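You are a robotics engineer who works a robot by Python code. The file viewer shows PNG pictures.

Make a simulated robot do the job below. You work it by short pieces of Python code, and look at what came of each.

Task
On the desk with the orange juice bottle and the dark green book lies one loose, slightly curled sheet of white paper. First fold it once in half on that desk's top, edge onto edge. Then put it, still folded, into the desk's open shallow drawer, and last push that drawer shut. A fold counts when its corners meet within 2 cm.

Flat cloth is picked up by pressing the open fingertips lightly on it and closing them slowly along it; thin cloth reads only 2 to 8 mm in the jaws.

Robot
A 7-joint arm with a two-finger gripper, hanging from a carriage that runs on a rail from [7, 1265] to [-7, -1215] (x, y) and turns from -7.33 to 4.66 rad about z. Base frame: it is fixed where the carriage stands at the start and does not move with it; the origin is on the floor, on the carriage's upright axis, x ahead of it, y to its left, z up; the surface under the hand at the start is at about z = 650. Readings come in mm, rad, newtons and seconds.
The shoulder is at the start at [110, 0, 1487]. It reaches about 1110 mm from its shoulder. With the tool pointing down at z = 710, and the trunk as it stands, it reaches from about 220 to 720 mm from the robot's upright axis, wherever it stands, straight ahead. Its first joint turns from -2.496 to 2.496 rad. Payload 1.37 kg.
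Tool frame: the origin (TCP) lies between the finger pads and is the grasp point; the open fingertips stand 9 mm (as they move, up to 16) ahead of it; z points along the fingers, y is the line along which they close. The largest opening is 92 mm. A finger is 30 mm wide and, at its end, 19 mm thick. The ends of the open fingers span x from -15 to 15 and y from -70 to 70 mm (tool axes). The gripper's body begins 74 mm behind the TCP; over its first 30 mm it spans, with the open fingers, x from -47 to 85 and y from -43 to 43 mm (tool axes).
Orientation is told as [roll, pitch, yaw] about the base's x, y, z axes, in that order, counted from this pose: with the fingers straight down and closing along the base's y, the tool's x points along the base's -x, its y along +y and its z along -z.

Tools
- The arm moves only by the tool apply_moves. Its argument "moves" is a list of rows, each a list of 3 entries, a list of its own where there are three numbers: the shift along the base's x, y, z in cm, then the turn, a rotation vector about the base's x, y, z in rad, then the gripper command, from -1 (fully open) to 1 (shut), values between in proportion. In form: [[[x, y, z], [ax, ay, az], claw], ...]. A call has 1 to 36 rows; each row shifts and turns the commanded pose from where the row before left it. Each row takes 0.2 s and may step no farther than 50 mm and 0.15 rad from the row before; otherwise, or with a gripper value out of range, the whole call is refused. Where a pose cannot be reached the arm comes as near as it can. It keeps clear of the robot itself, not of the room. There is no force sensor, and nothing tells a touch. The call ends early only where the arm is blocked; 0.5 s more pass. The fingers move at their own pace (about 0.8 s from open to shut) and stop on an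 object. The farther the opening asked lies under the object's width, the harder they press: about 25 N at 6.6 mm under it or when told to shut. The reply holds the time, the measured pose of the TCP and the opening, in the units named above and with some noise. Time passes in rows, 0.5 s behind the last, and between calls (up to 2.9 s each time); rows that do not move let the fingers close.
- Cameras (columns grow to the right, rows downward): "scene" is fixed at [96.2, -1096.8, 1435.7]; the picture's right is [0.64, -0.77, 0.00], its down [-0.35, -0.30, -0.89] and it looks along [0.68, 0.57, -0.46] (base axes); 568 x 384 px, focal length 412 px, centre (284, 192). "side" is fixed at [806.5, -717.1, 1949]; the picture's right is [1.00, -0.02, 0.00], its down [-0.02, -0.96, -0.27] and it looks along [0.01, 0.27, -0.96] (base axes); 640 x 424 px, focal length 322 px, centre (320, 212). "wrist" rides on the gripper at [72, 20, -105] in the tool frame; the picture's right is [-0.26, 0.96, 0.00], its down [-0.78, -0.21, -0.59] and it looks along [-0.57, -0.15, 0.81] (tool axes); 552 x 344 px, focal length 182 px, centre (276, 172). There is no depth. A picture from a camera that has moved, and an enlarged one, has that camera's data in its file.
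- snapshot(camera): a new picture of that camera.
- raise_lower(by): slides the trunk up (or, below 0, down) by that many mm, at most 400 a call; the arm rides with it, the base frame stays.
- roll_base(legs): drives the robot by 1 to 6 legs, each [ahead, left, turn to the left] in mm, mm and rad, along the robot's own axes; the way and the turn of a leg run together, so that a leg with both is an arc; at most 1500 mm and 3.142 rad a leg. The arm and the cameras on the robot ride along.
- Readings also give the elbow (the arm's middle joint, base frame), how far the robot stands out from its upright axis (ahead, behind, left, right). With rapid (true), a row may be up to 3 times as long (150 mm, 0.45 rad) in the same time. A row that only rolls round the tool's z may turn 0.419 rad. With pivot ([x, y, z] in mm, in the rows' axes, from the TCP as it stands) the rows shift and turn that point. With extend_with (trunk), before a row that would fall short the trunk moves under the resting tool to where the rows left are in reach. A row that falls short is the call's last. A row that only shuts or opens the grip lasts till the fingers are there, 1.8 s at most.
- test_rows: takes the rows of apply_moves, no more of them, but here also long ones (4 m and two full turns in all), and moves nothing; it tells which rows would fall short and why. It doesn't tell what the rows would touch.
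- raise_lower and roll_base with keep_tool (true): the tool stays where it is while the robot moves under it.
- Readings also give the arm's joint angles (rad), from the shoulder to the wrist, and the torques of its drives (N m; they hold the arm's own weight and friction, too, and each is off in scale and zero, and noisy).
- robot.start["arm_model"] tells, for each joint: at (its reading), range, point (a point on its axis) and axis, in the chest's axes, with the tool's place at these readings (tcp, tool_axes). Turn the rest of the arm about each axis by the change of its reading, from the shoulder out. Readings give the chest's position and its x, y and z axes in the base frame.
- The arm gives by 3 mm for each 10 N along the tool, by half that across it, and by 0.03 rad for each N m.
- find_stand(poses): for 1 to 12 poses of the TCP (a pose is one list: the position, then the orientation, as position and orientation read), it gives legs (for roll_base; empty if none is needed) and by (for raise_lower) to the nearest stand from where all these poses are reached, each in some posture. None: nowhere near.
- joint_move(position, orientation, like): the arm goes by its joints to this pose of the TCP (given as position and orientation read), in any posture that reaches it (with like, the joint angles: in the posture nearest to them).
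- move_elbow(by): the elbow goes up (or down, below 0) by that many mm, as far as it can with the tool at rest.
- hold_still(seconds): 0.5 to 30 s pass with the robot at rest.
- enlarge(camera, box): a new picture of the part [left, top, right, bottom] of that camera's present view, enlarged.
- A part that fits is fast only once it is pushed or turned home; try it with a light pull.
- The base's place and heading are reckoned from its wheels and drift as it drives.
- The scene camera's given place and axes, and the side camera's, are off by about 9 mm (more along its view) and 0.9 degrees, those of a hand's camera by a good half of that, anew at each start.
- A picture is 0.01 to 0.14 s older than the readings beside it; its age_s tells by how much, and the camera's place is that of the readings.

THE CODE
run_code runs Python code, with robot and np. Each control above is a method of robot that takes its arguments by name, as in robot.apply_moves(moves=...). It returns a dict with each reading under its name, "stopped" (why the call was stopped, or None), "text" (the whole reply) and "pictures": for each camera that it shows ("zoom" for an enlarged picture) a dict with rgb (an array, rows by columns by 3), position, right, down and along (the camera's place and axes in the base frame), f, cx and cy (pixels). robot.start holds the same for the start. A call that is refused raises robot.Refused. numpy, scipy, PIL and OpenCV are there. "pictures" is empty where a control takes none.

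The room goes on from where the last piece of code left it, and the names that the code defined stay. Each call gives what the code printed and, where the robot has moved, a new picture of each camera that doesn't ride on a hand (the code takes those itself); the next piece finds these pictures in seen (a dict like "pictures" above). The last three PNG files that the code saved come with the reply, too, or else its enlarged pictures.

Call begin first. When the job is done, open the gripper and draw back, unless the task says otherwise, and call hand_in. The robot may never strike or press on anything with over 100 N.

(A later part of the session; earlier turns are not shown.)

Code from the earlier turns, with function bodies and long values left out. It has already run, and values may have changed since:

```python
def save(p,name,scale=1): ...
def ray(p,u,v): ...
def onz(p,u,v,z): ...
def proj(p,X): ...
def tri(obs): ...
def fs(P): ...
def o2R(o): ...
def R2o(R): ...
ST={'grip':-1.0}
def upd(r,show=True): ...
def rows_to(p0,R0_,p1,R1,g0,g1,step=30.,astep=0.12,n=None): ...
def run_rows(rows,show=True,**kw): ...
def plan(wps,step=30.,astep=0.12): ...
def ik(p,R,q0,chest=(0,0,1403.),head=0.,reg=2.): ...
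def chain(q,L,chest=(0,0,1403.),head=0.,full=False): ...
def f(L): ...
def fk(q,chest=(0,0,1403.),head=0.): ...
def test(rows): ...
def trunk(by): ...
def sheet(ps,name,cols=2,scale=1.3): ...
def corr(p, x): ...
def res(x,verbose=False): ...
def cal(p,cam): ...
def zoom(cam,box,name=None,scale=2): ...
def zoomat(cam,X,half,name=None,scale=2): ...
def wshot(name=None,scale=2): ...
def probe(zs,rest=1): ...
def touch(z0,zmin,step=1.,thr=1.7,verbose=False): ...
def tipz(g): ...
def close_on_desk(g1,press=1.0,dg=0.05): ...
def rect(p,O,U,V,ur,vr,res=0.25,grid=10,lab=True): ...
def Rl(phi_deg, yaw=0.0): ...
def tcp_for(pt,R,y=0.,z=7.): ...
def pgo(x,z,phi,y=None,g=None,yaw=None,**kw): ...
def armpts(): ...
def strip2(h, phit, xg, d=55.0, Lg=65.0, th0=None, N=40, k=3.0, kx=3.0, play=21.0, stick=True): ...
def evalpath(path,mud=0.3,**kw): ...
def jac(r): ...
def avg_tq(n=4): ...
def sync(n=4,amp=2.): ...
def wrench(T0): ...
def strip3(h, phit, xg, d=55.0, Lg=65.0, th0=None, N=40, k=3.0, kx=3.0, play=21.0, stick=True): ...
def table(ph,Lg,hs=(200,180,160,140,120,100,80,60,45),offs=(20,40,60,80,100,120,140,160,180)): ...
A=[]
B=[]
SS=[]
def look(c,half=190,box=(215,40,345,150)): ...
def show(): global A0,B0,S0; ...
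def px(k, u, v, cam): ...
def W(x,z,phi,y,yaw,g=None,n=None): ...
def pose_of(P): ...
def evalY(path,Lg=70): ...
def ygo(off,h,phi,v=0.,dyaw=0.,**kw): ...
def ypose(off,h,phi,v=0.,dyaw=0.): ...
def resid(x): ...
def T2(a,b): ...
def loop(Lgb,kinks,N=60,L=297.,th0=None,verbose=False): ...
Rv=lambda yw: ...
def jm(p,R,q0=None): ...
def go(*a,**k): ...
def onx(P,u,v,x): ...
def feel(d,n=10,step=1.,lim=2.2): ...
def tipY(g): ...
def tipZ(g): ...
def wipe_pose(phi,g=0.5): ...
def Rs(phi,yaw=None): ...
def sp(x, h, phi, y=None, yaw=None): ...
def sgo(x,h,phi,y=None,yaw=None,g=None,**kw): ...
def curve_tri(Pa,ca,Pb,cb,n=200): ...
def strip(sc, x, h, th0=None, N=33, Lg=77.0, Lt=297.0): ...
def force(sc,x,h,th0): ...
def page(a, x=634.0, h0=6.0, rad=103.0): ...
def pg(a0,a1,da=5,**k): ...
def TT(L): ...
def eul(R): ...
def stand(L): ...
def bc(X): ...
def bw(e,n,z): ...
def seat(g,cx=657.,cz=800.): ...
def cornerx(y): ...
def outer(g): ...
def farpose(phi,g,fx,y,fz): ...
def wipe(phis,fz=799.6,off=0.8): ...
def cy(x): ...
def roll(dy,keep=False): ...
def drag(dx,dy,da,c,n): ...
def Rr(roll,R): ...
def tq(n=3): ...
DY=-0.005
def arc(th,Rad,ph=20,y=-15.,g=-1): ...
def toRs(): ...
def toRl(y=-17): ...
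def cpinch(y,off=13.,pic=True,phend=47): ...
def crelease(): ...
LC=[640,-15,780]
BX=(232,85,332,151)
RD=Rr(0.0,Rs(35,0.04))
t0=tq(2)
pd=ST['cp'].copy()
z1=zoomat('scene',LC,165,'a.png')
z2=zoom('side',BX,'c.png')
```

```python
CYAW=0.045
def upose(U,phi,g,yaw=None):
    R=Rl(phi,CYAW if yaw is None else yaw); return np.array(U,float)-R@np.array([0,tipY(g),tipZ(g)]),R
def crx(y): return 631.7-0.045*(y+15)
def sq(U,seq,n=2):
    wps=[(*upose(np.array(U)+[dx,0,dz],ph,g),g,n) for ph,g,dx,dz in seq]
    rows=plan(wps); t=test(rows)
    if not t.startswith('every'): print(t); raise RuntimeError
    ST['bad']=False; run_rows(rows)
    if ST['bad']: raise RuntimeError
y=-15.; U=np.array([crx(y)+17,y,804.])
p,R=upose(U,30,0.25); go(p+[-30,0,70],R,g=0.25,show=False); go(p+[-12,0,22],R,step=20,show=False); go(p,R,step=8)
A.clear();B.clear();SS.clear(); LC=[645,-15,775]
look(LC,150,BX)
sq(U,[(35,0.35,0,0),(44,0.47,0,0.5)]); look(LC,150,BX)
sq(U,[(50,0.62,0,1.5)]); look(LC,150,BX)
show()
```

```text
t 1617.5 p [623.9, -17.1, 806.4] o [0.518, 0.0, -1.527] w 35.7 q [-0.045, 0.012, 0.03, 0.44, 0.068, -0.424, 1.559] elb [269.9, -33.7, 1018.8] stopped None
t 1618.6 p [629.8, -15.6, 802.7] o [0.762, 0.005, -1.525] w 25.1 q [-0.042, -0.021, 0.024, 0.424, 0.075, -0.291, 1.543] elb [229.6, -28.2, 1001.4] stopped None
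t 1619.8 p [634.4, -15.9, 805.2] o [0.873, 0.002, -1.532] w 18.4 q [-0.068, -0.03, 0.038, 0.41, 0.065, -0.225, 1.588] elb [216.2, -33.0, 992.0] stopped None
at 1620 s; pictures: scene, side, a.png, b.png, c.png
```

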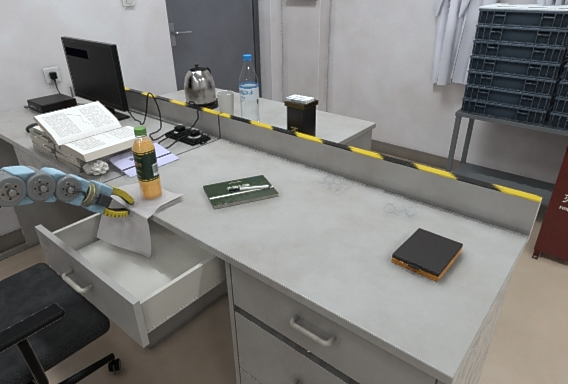

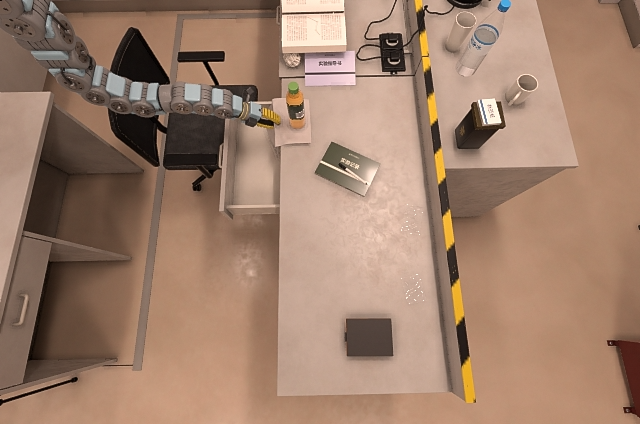

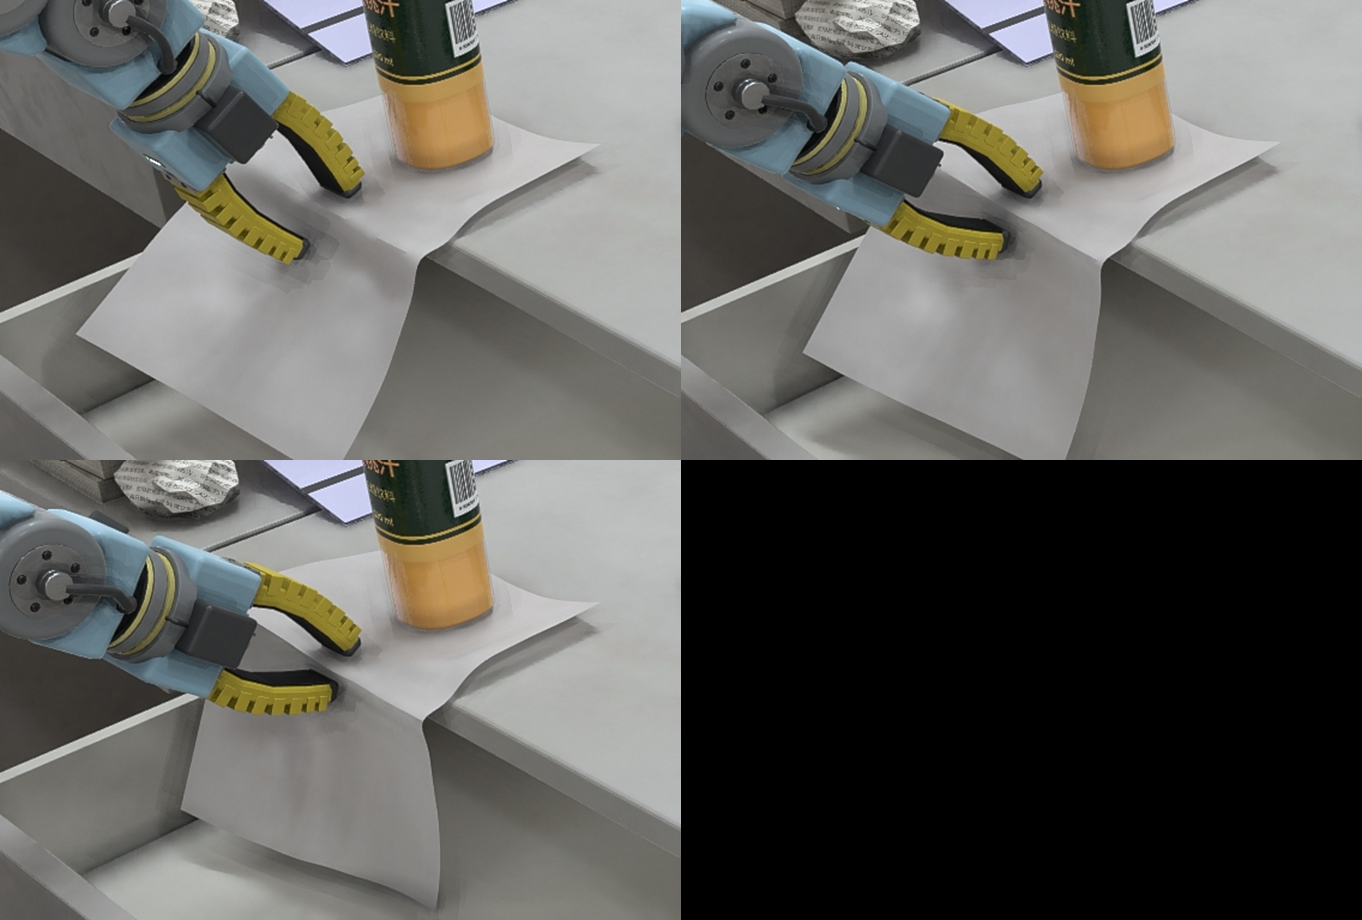

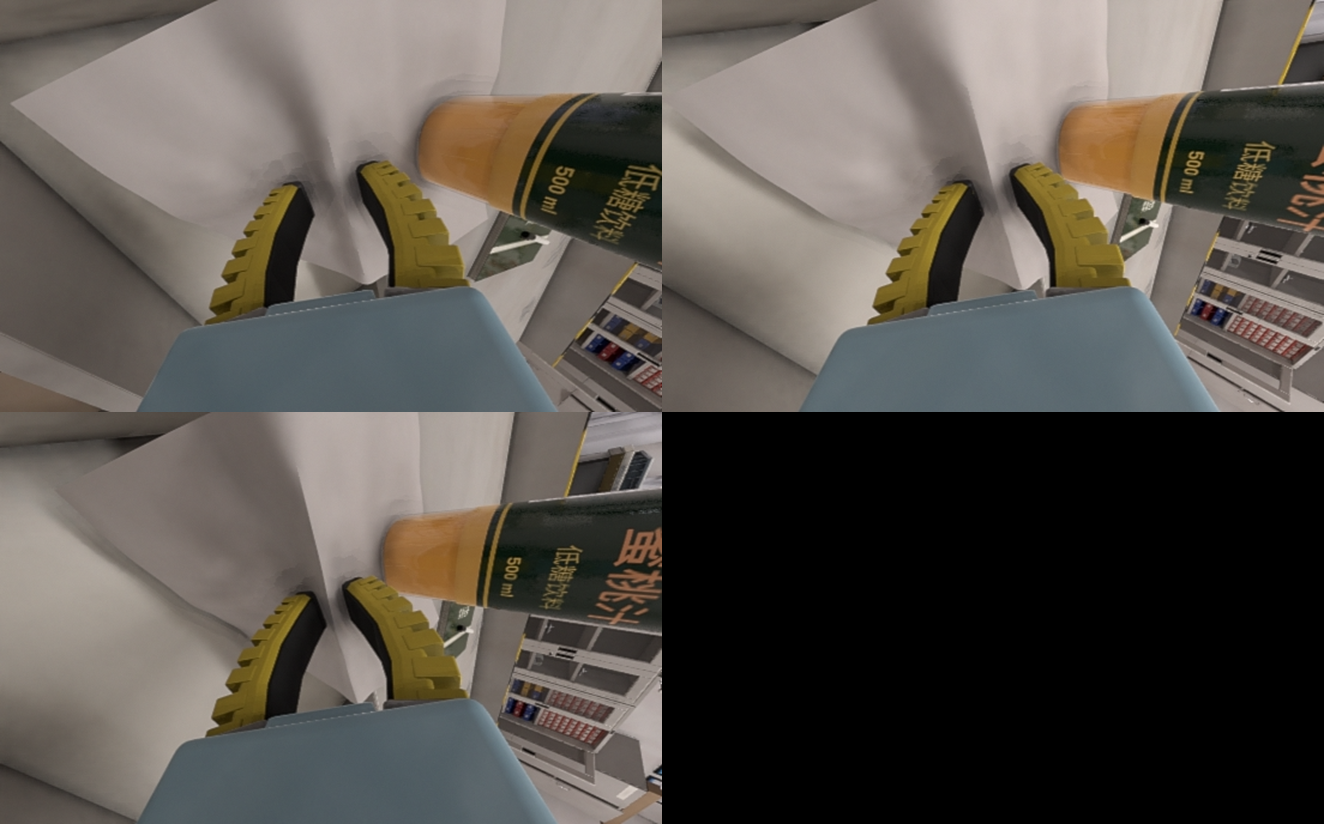

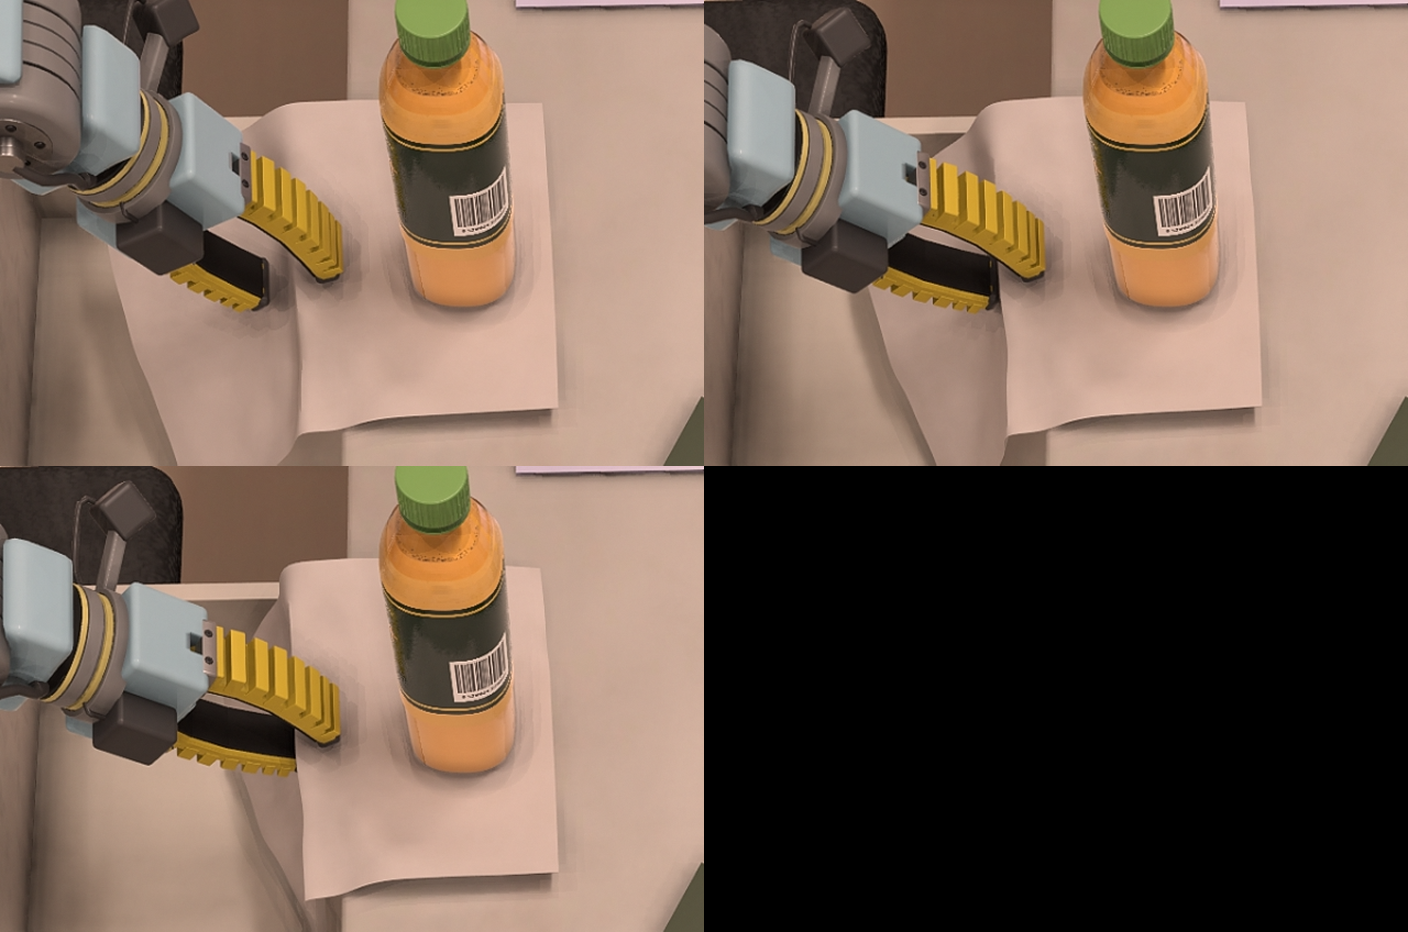

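```python
A.clear();B.clear();SS.clear()
sq(U,[(52,0.70,0,2.5),(53,0.78,0,3.5)]); look(LC,150,BX)
sq(U,[(55,0.90,0,5)]); look(LC,150,BX)
show(); print(ST['r']['joint torques'])
```

```text
t 1621.6 p [636.5, -15.9, 810.3] o [0.919, 0.005, -1.532] w 11.8 q [-0.066, -0.033, 0.04, 0.407, 0.075, -0.202, 1.583] elb [212.5, -36.1, 993.3] stopped None
t 1623.2 p [639.3, -15.0, 810.8] o [0.955, 0.006, -1.532] w 2.7 q [-0.066, -0.033, 0.038, 0.401, 0.075, -0.183, 1.581] elb [208.0, -32.5, 988.4] stopped None
[-0.06, 11.36, -0.21, 5.97, 0.06, 0.89, -0.04]
at 1624 s; pictures: scene, side, a.png, b.png, c.png
```

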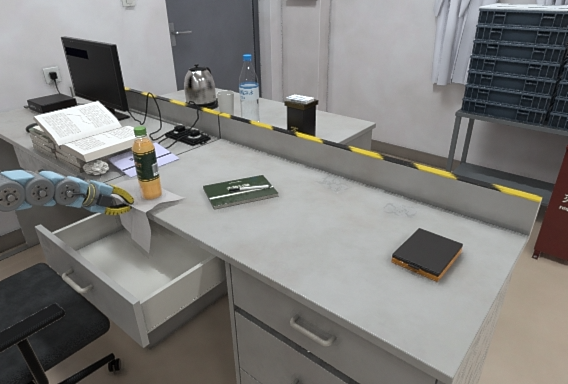

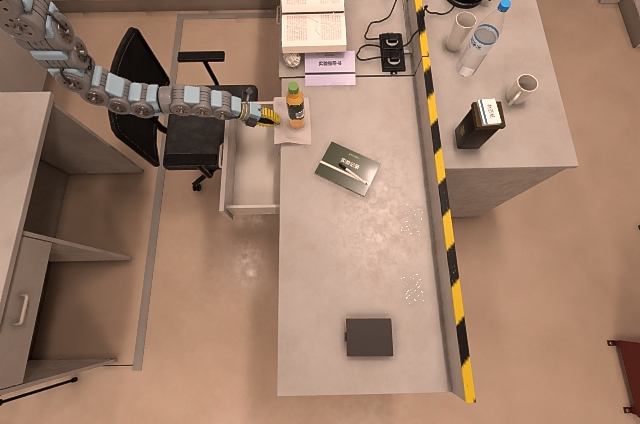

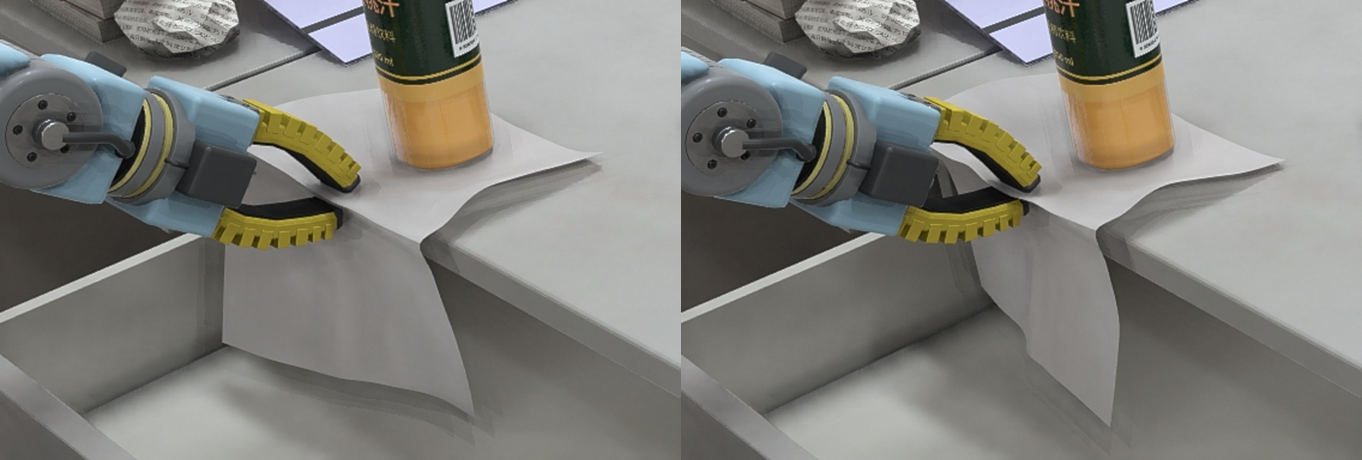

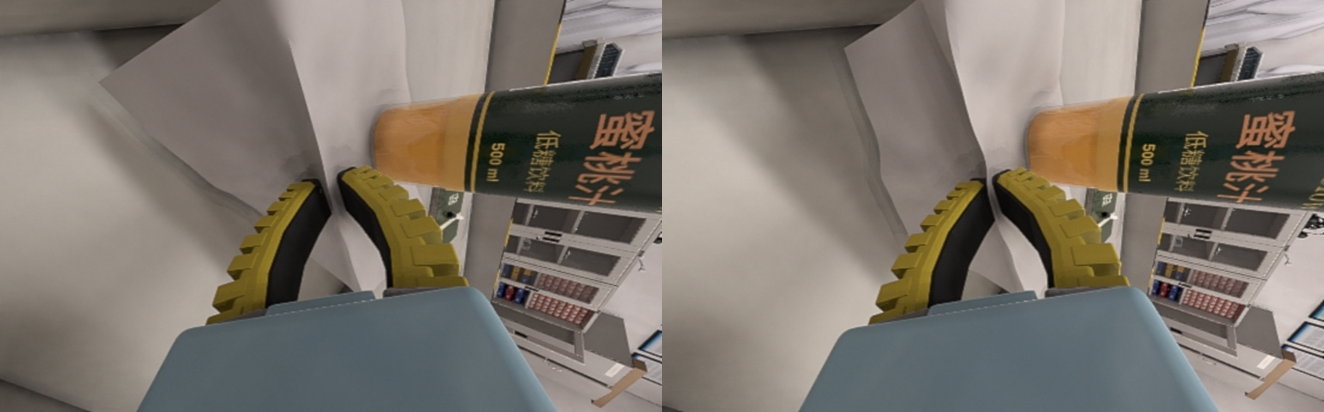

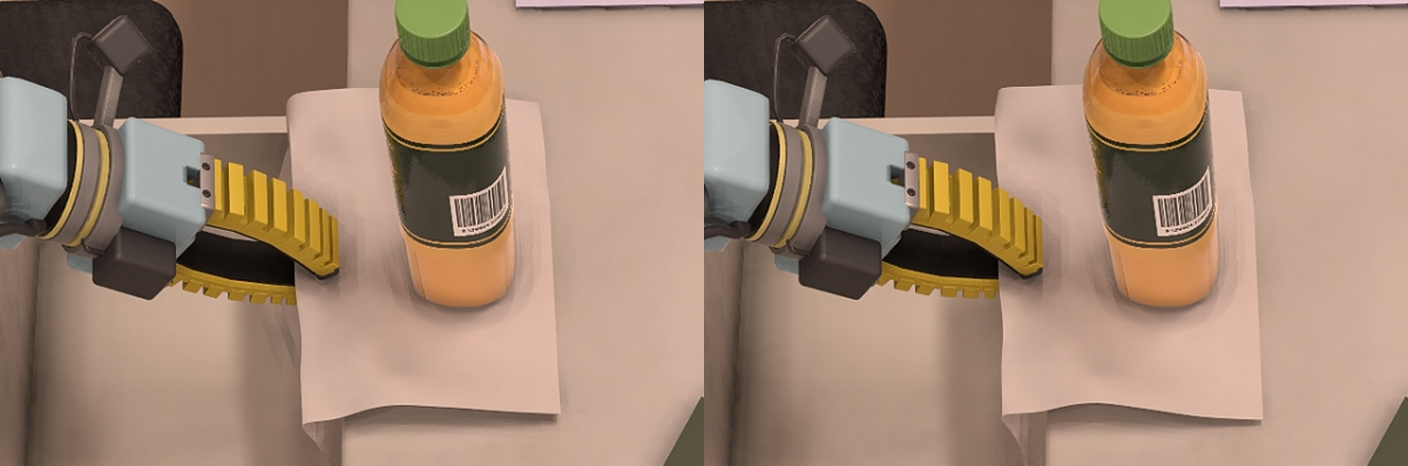

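```python
sq(U,[(53,0.7,0,5),(48,0.4,0,6),(45,0.2,-3,9)],n=1)
go(ST['cp']+[-35,0,35],step=15,show=False); go([570,-17,900],Rl(50,CYAW),show=False)
z1=zoomat('scene',LC,150,'a.png'); z2=zoom('side',BX,'c.png'); w=wshot('w.png')
```

```text
t 1624.9 p [620.0, -15.8, 808.4] o [0.785, 0.007, -1.532] w 37.5 q [-0.054, -0.035, 0.035, 0.435, 0.073, -0.283, 1.576] elb [216.5, -31.7, 999.1] stopped None
at 1627 s; pictures: scene, side, a.png, c.png, w.png
```

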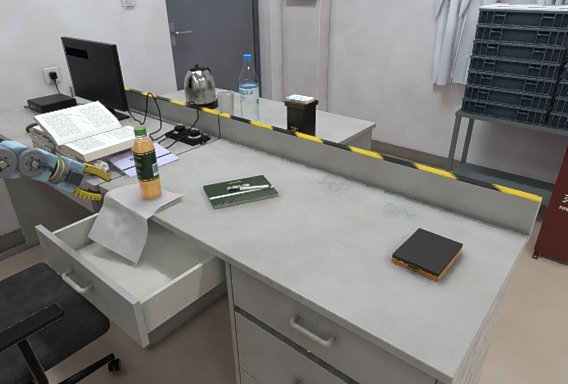

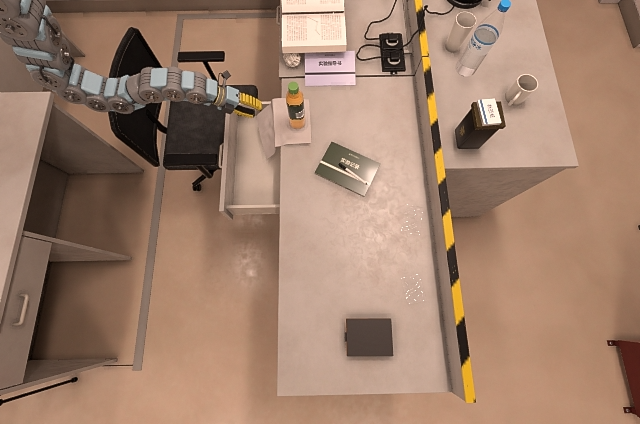

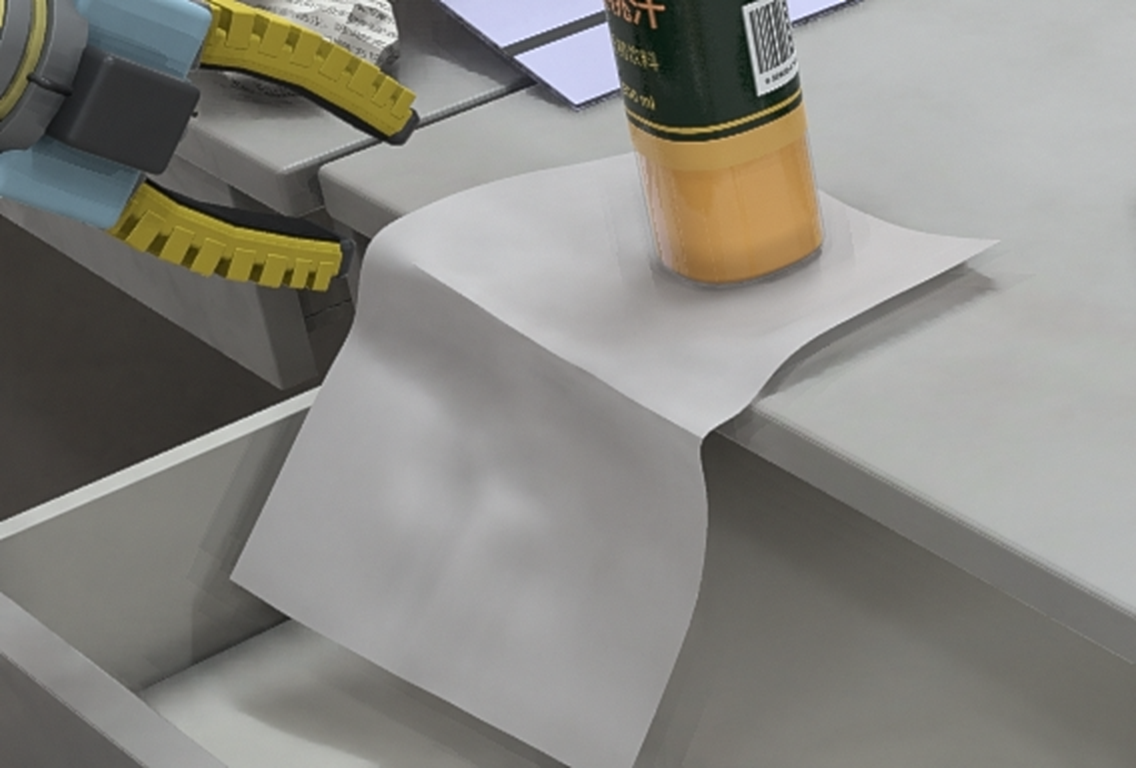

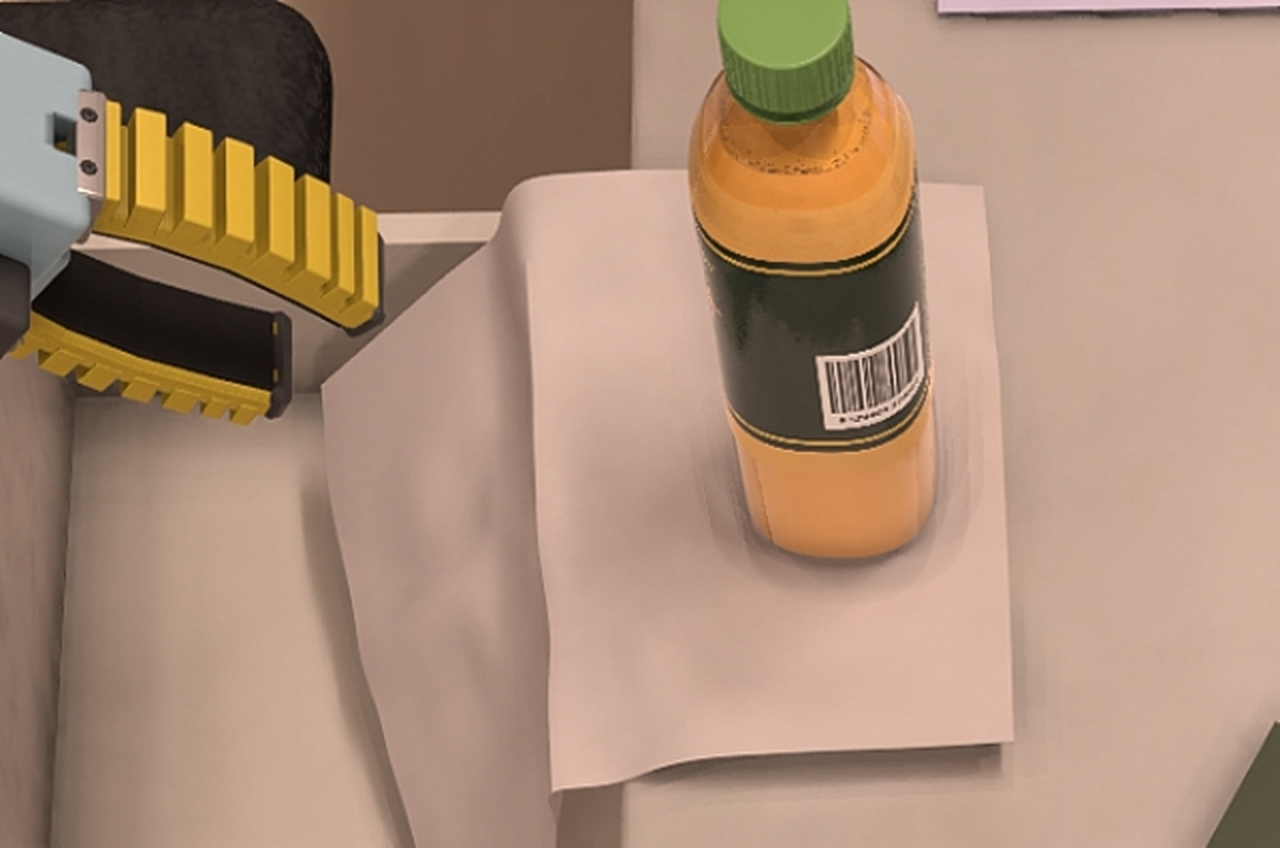

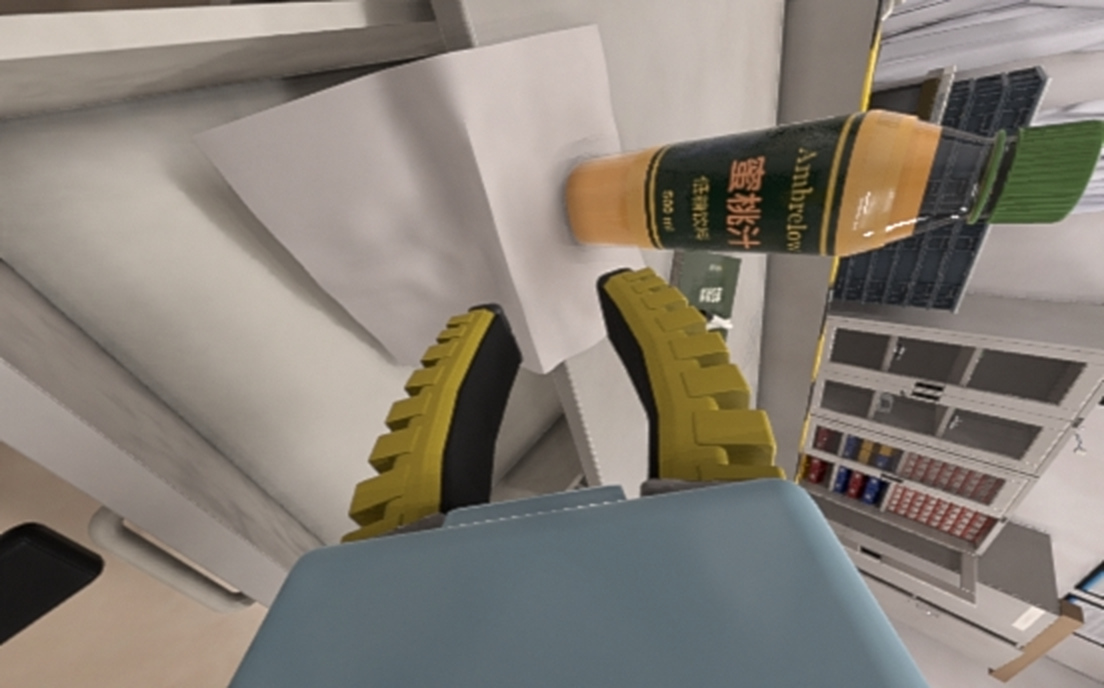

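```python
z1=zoomat('scene',[630,-30,745],140,'a.png'); z2=zoom('side',(235,95,335,161),'c.png')
```

```text
at 1627 s; pictures: a.png, c.png
```

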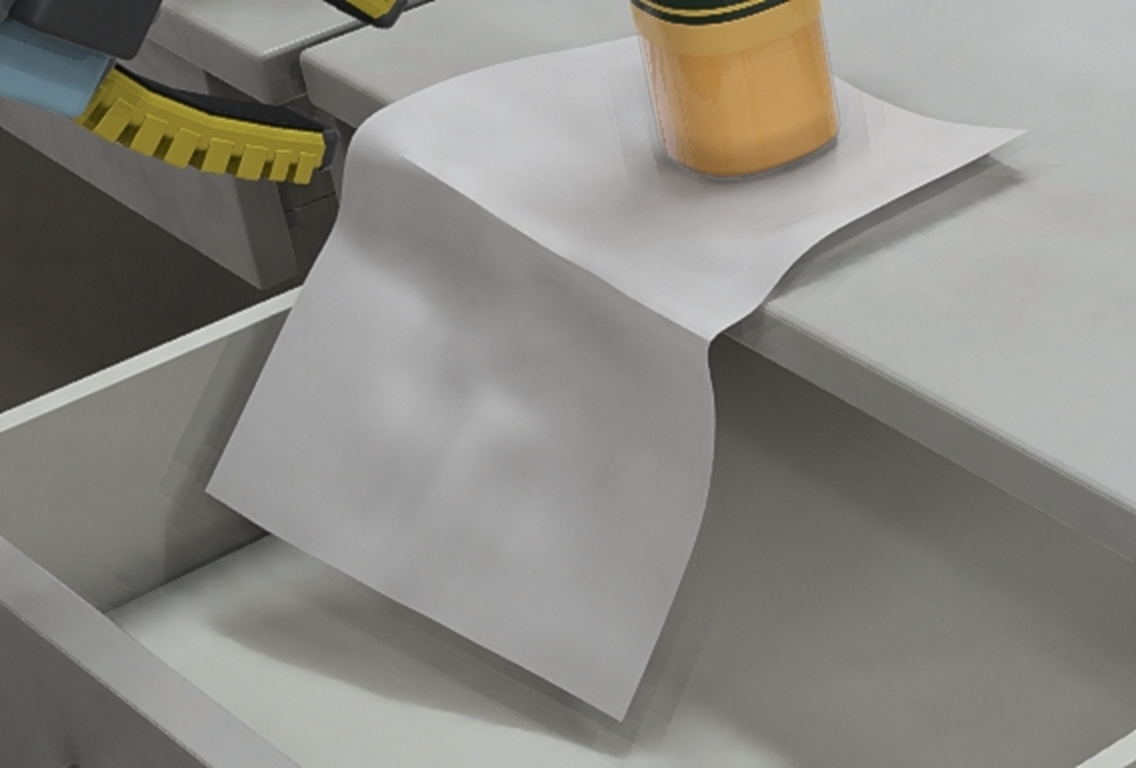

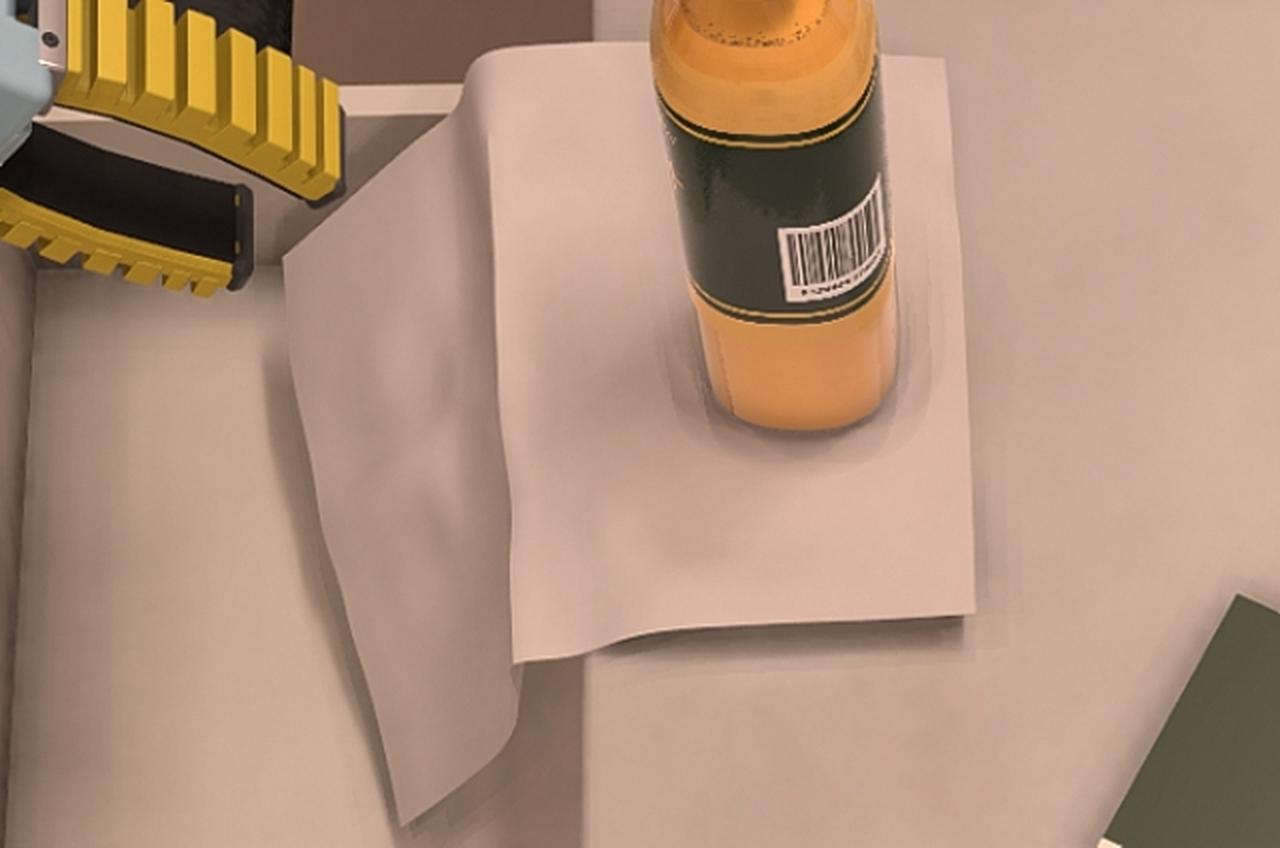

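```python
K=TT([((622,721),(401,826)),((709,343),(514,664)),((1027,130),(975,613)),((206,490),(283,259)),((360,125),(480,57))])
def prof(pts,A_,B_):
    # intersect scene rays with the vertical plane through A_,B_ (fallback y=const)
    out=[]
    for u,v in pts:
        o,d=ray(z1,u/2,v/2)
        X=None
        for it in range(5):
            yy=A_[1] if X is None else np.interp(X[2],[B_[2],A_[2]],[B_[1],A_[1]])
            X=o+d*(yy-o[1])/d[1]
        out.append(X)
    out=np.array(out); dd=np.diff(out,axis=0)
    for X,e in zip(out[1:],dd): print(X.round(1),round(np.linalg.norm(e),1),round(np.degrees(np.arctan2(-e[2],-e[0]))))
    return out
print('right'); prof([(709,343),(712,385),(715,425),(711,470),(703,520),(688,560),(670,605),(650,655),(622,721)],K[1],K[0])
print('left'); prof([(360,125),(346,165),(340,210),(320,250),(300,290),(275,345),(250,395),(228,445),(206,490)],K[4],K[3]);
```

```text
[[ 581.3 -111.7  660.9    0.8]
 [ 637.8 -119.6  792.9    0. ]
 [ 781.1 -117.3  815.     0.6]
 [ 542.    86.8  696.3    0.2]
 [ 627.8   80.7  816.6    0.2]]
right
[ 636.4 -118.6  776.1] 16.9 85
[ 635.1 -117.6  759.9] 16.3 86
[ 630.9 -116.6  742.9] 17.6 76
[ 624.8 -115.5  724.5] 19.4 72
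[ 616.6 -114.7  711.6] 15.3 58
[ 607.  -113.9  697.2] 17.3 56
[ 596.4 -112.9  681.3] 19.2 56
[ 581.6 -111.7  660.6] 25.4 55
left
[619.5  81.4 802.9] 16.0 58
[613.7  82.3 785.9] 18.0 71
[603.1  82.9 773.3] 16.5 50
[592.5  83.5 760.6] 16.5 50
[578.8  84.4 742.8] 22.5 53
[565.6  85.2 727. ] 20.6 50
[553.5  86.1 710.7] 20.3 53
[541.8  86.8 696.5] 18.4 51
at 1627 s; pictures: none, as the robot has not moved
```

```python
def squeeze(y,zU=804.,ph0=38,d=17.,gend=0.90,phend=55,pic=True):
    U=np.array([crx(y)+d,y,zU])
    p,R=upose(U,ph0-4,0.25)
    go(p+[-35,0,45],R,g=0.25,show=False); go(p+[-14,0,18],R,step=20,show=False); go(p,R,step=8,show=False)
    f=lambda t: ph0+(phend-ph0)*t
    sq(U,[(f(0),0.35,0,0),(f(.45),0.47,0,0.5),(f(.72),0.60,0,1.5),(f(.84),0.70,0,2.5),(f(.92),0.79,0,3.5),(f(1),gend,0,5)])
    if pic: look(LC,150,BX)
    return U
def unsq(U,ph=55):
    sq(U,[(ph-1,0.7,0,5),(ph-4,0.4,0,6),(ph-5,0.2,-3,9)],n=1)
    go(ST['cp']+[-35,0,30],step=20,show=False)
A.clear();B.clear();SS.clear(); LC=[640,-15,765]
for y in (28,70):
    U=squeeze(y,805); unsq(U); look(LC,150,BX)
show()
```

```text
t 1634.1 p [636.0, 27.4, 813.5] o [0.963, 0.003, -1.531] w 5.2 q [-0.106, -0.033, -0.03, 0.401, -0.117, -0.182, 1.648] elb [206.7, -0.9, 990.4] stopped None
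t 1635.8 p [618.5, 27.8, 806.3] o [0.871, 0.003, -1.531] w 38.7 q [-0.112, -0.042, -0.028, 0.421, -0.101, -0.23, 1.635] elb [202.0, 1.3, 989.8] stopped None
t 1643.1 p [635.7, 70.4, 811.9] o [0.958, 0.003, -1.533] w 5.8 q [-0.141, -0.028, -0.096, 0.393, -0.316, -0.18, 1.724] elb [204.8, 36.5, 991.5] stopped None
t 1644.9 p [616.2, 70.1, 806.5] o [0.87, 0.006, -1.533] w 38.6 q [-0.183, -0.037, -0.077, 0.417, -0.278, -0.23, 1.738] elb [199.5, 34.0, 994.6] stopped None
at 1646 s; pictures: scene, side, a.png, b.png, c.png
```

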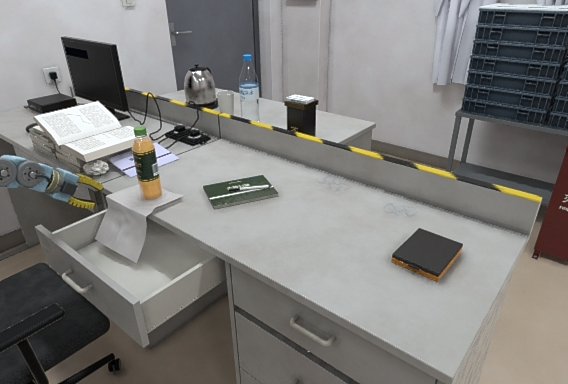

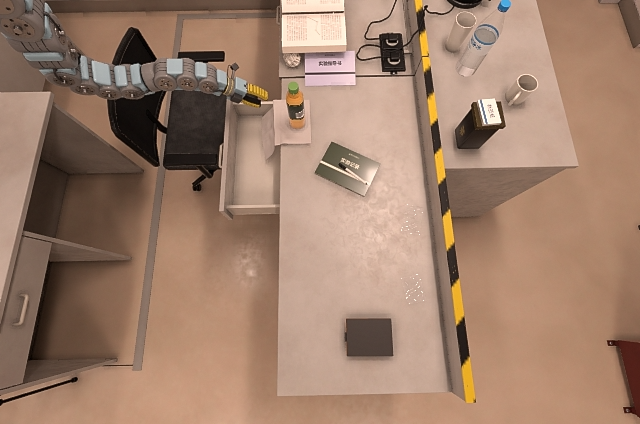

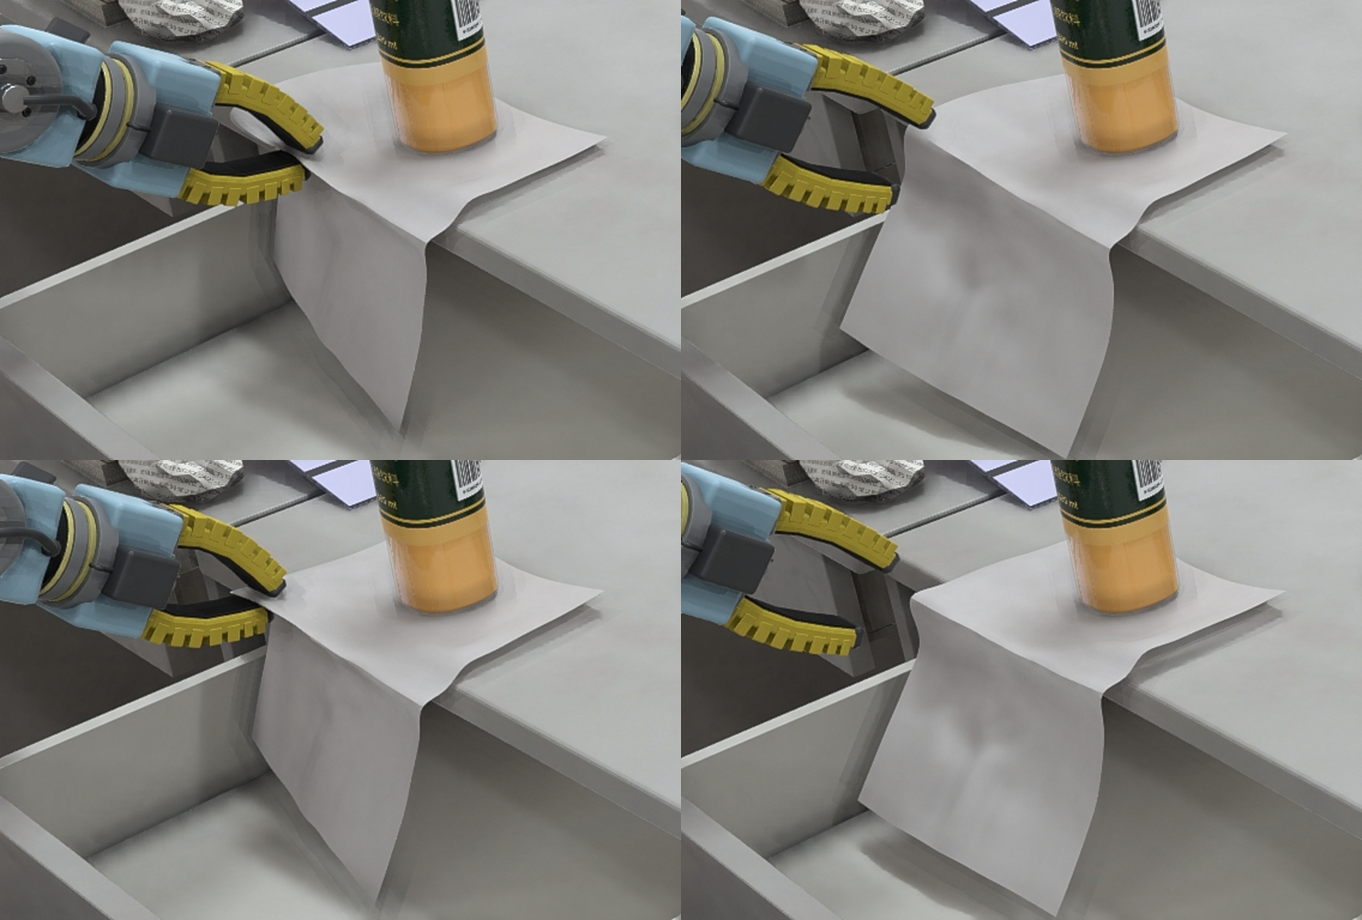

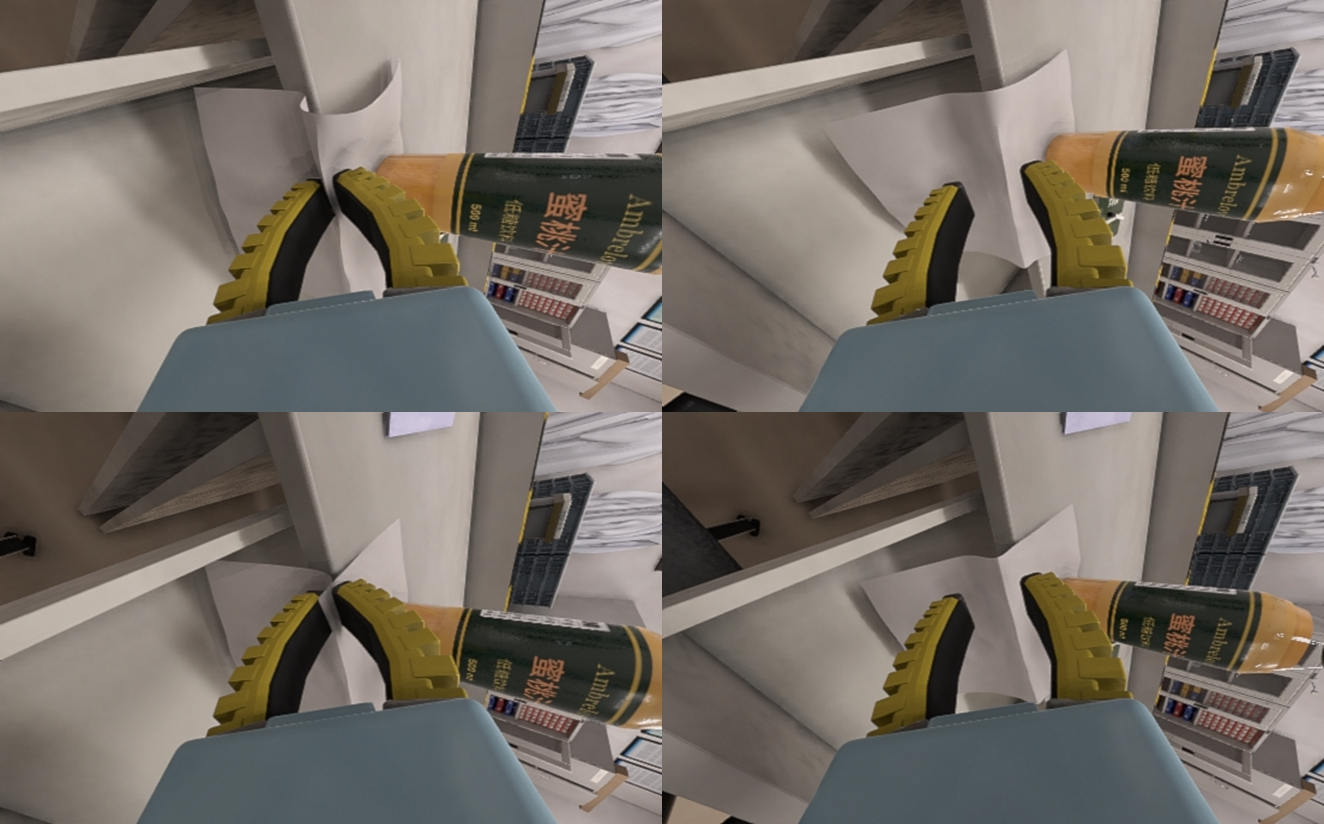

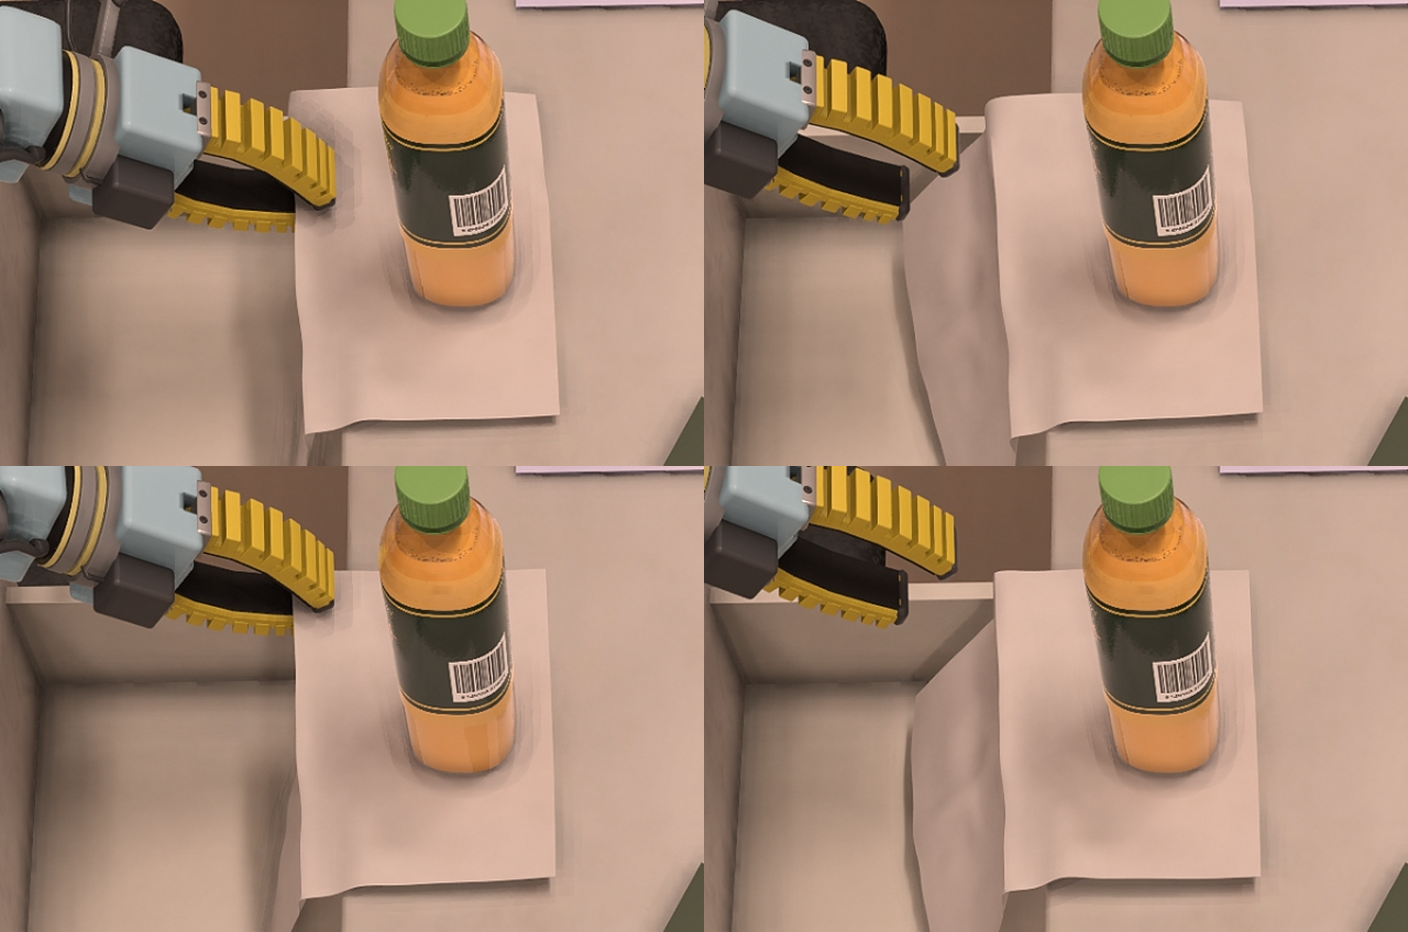

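```python
A.clear();B.clear();SS.clear()
for y,ph0 in ((-58,50),(-102,56)):
    U=squeeze(y,803,ph0=ph0,d=16); unsq(U); look(LC,150,BX)
show()
go([560,-40,900],Rl(55,CYAW),show=False)
z1=zoomat('scene',[630,-30,745],140,'a2.png'); z2=zoom('side',(235,95,335,161),'c2.png'); sheet(A0,'a.png',2,1.2)
```

```text
t 1653.7 p [640.7, -56.6, 812.3] o [0.955, 0.005, -1.53] w 5.6 q [-0.056, -0.031, 0.12, 0.394, 0.257, -0.176, 1.557] elb [209.6, -73.7, 992.9] stopped None
t 1655.2 p [622.0, -58.0, 806.2] o [0.867, 0.005, -1.534] w 38.5 q [-0.065, -0.042, 0.138, 0.415, 0.246, -0.222, 1.614] elb [204.1, -78.5, 998.0] stopped None
t 1662.8 p [642.4, -101.8, 809.4] o [0.958, 0.006, -1.526] w 5.7 q [-0.075, -0.028, 0.215, 0.375, 0.473, -0.155, 1.527] elb [215.5, -113.3, 1001.1] stopped None
t 1664.4 p [624.4, -102.6, 805.4] o [0.872, 0.005, -1.531] w 38.0 q [-0.038, -0.037, 0.213, 0.398, 0.454, -0.204, 1.541] elb [206.2, -118.6, 1004.2] stopped None
at 1667 s; pictures: scene, side, a2.png, c2.png, a.png
```

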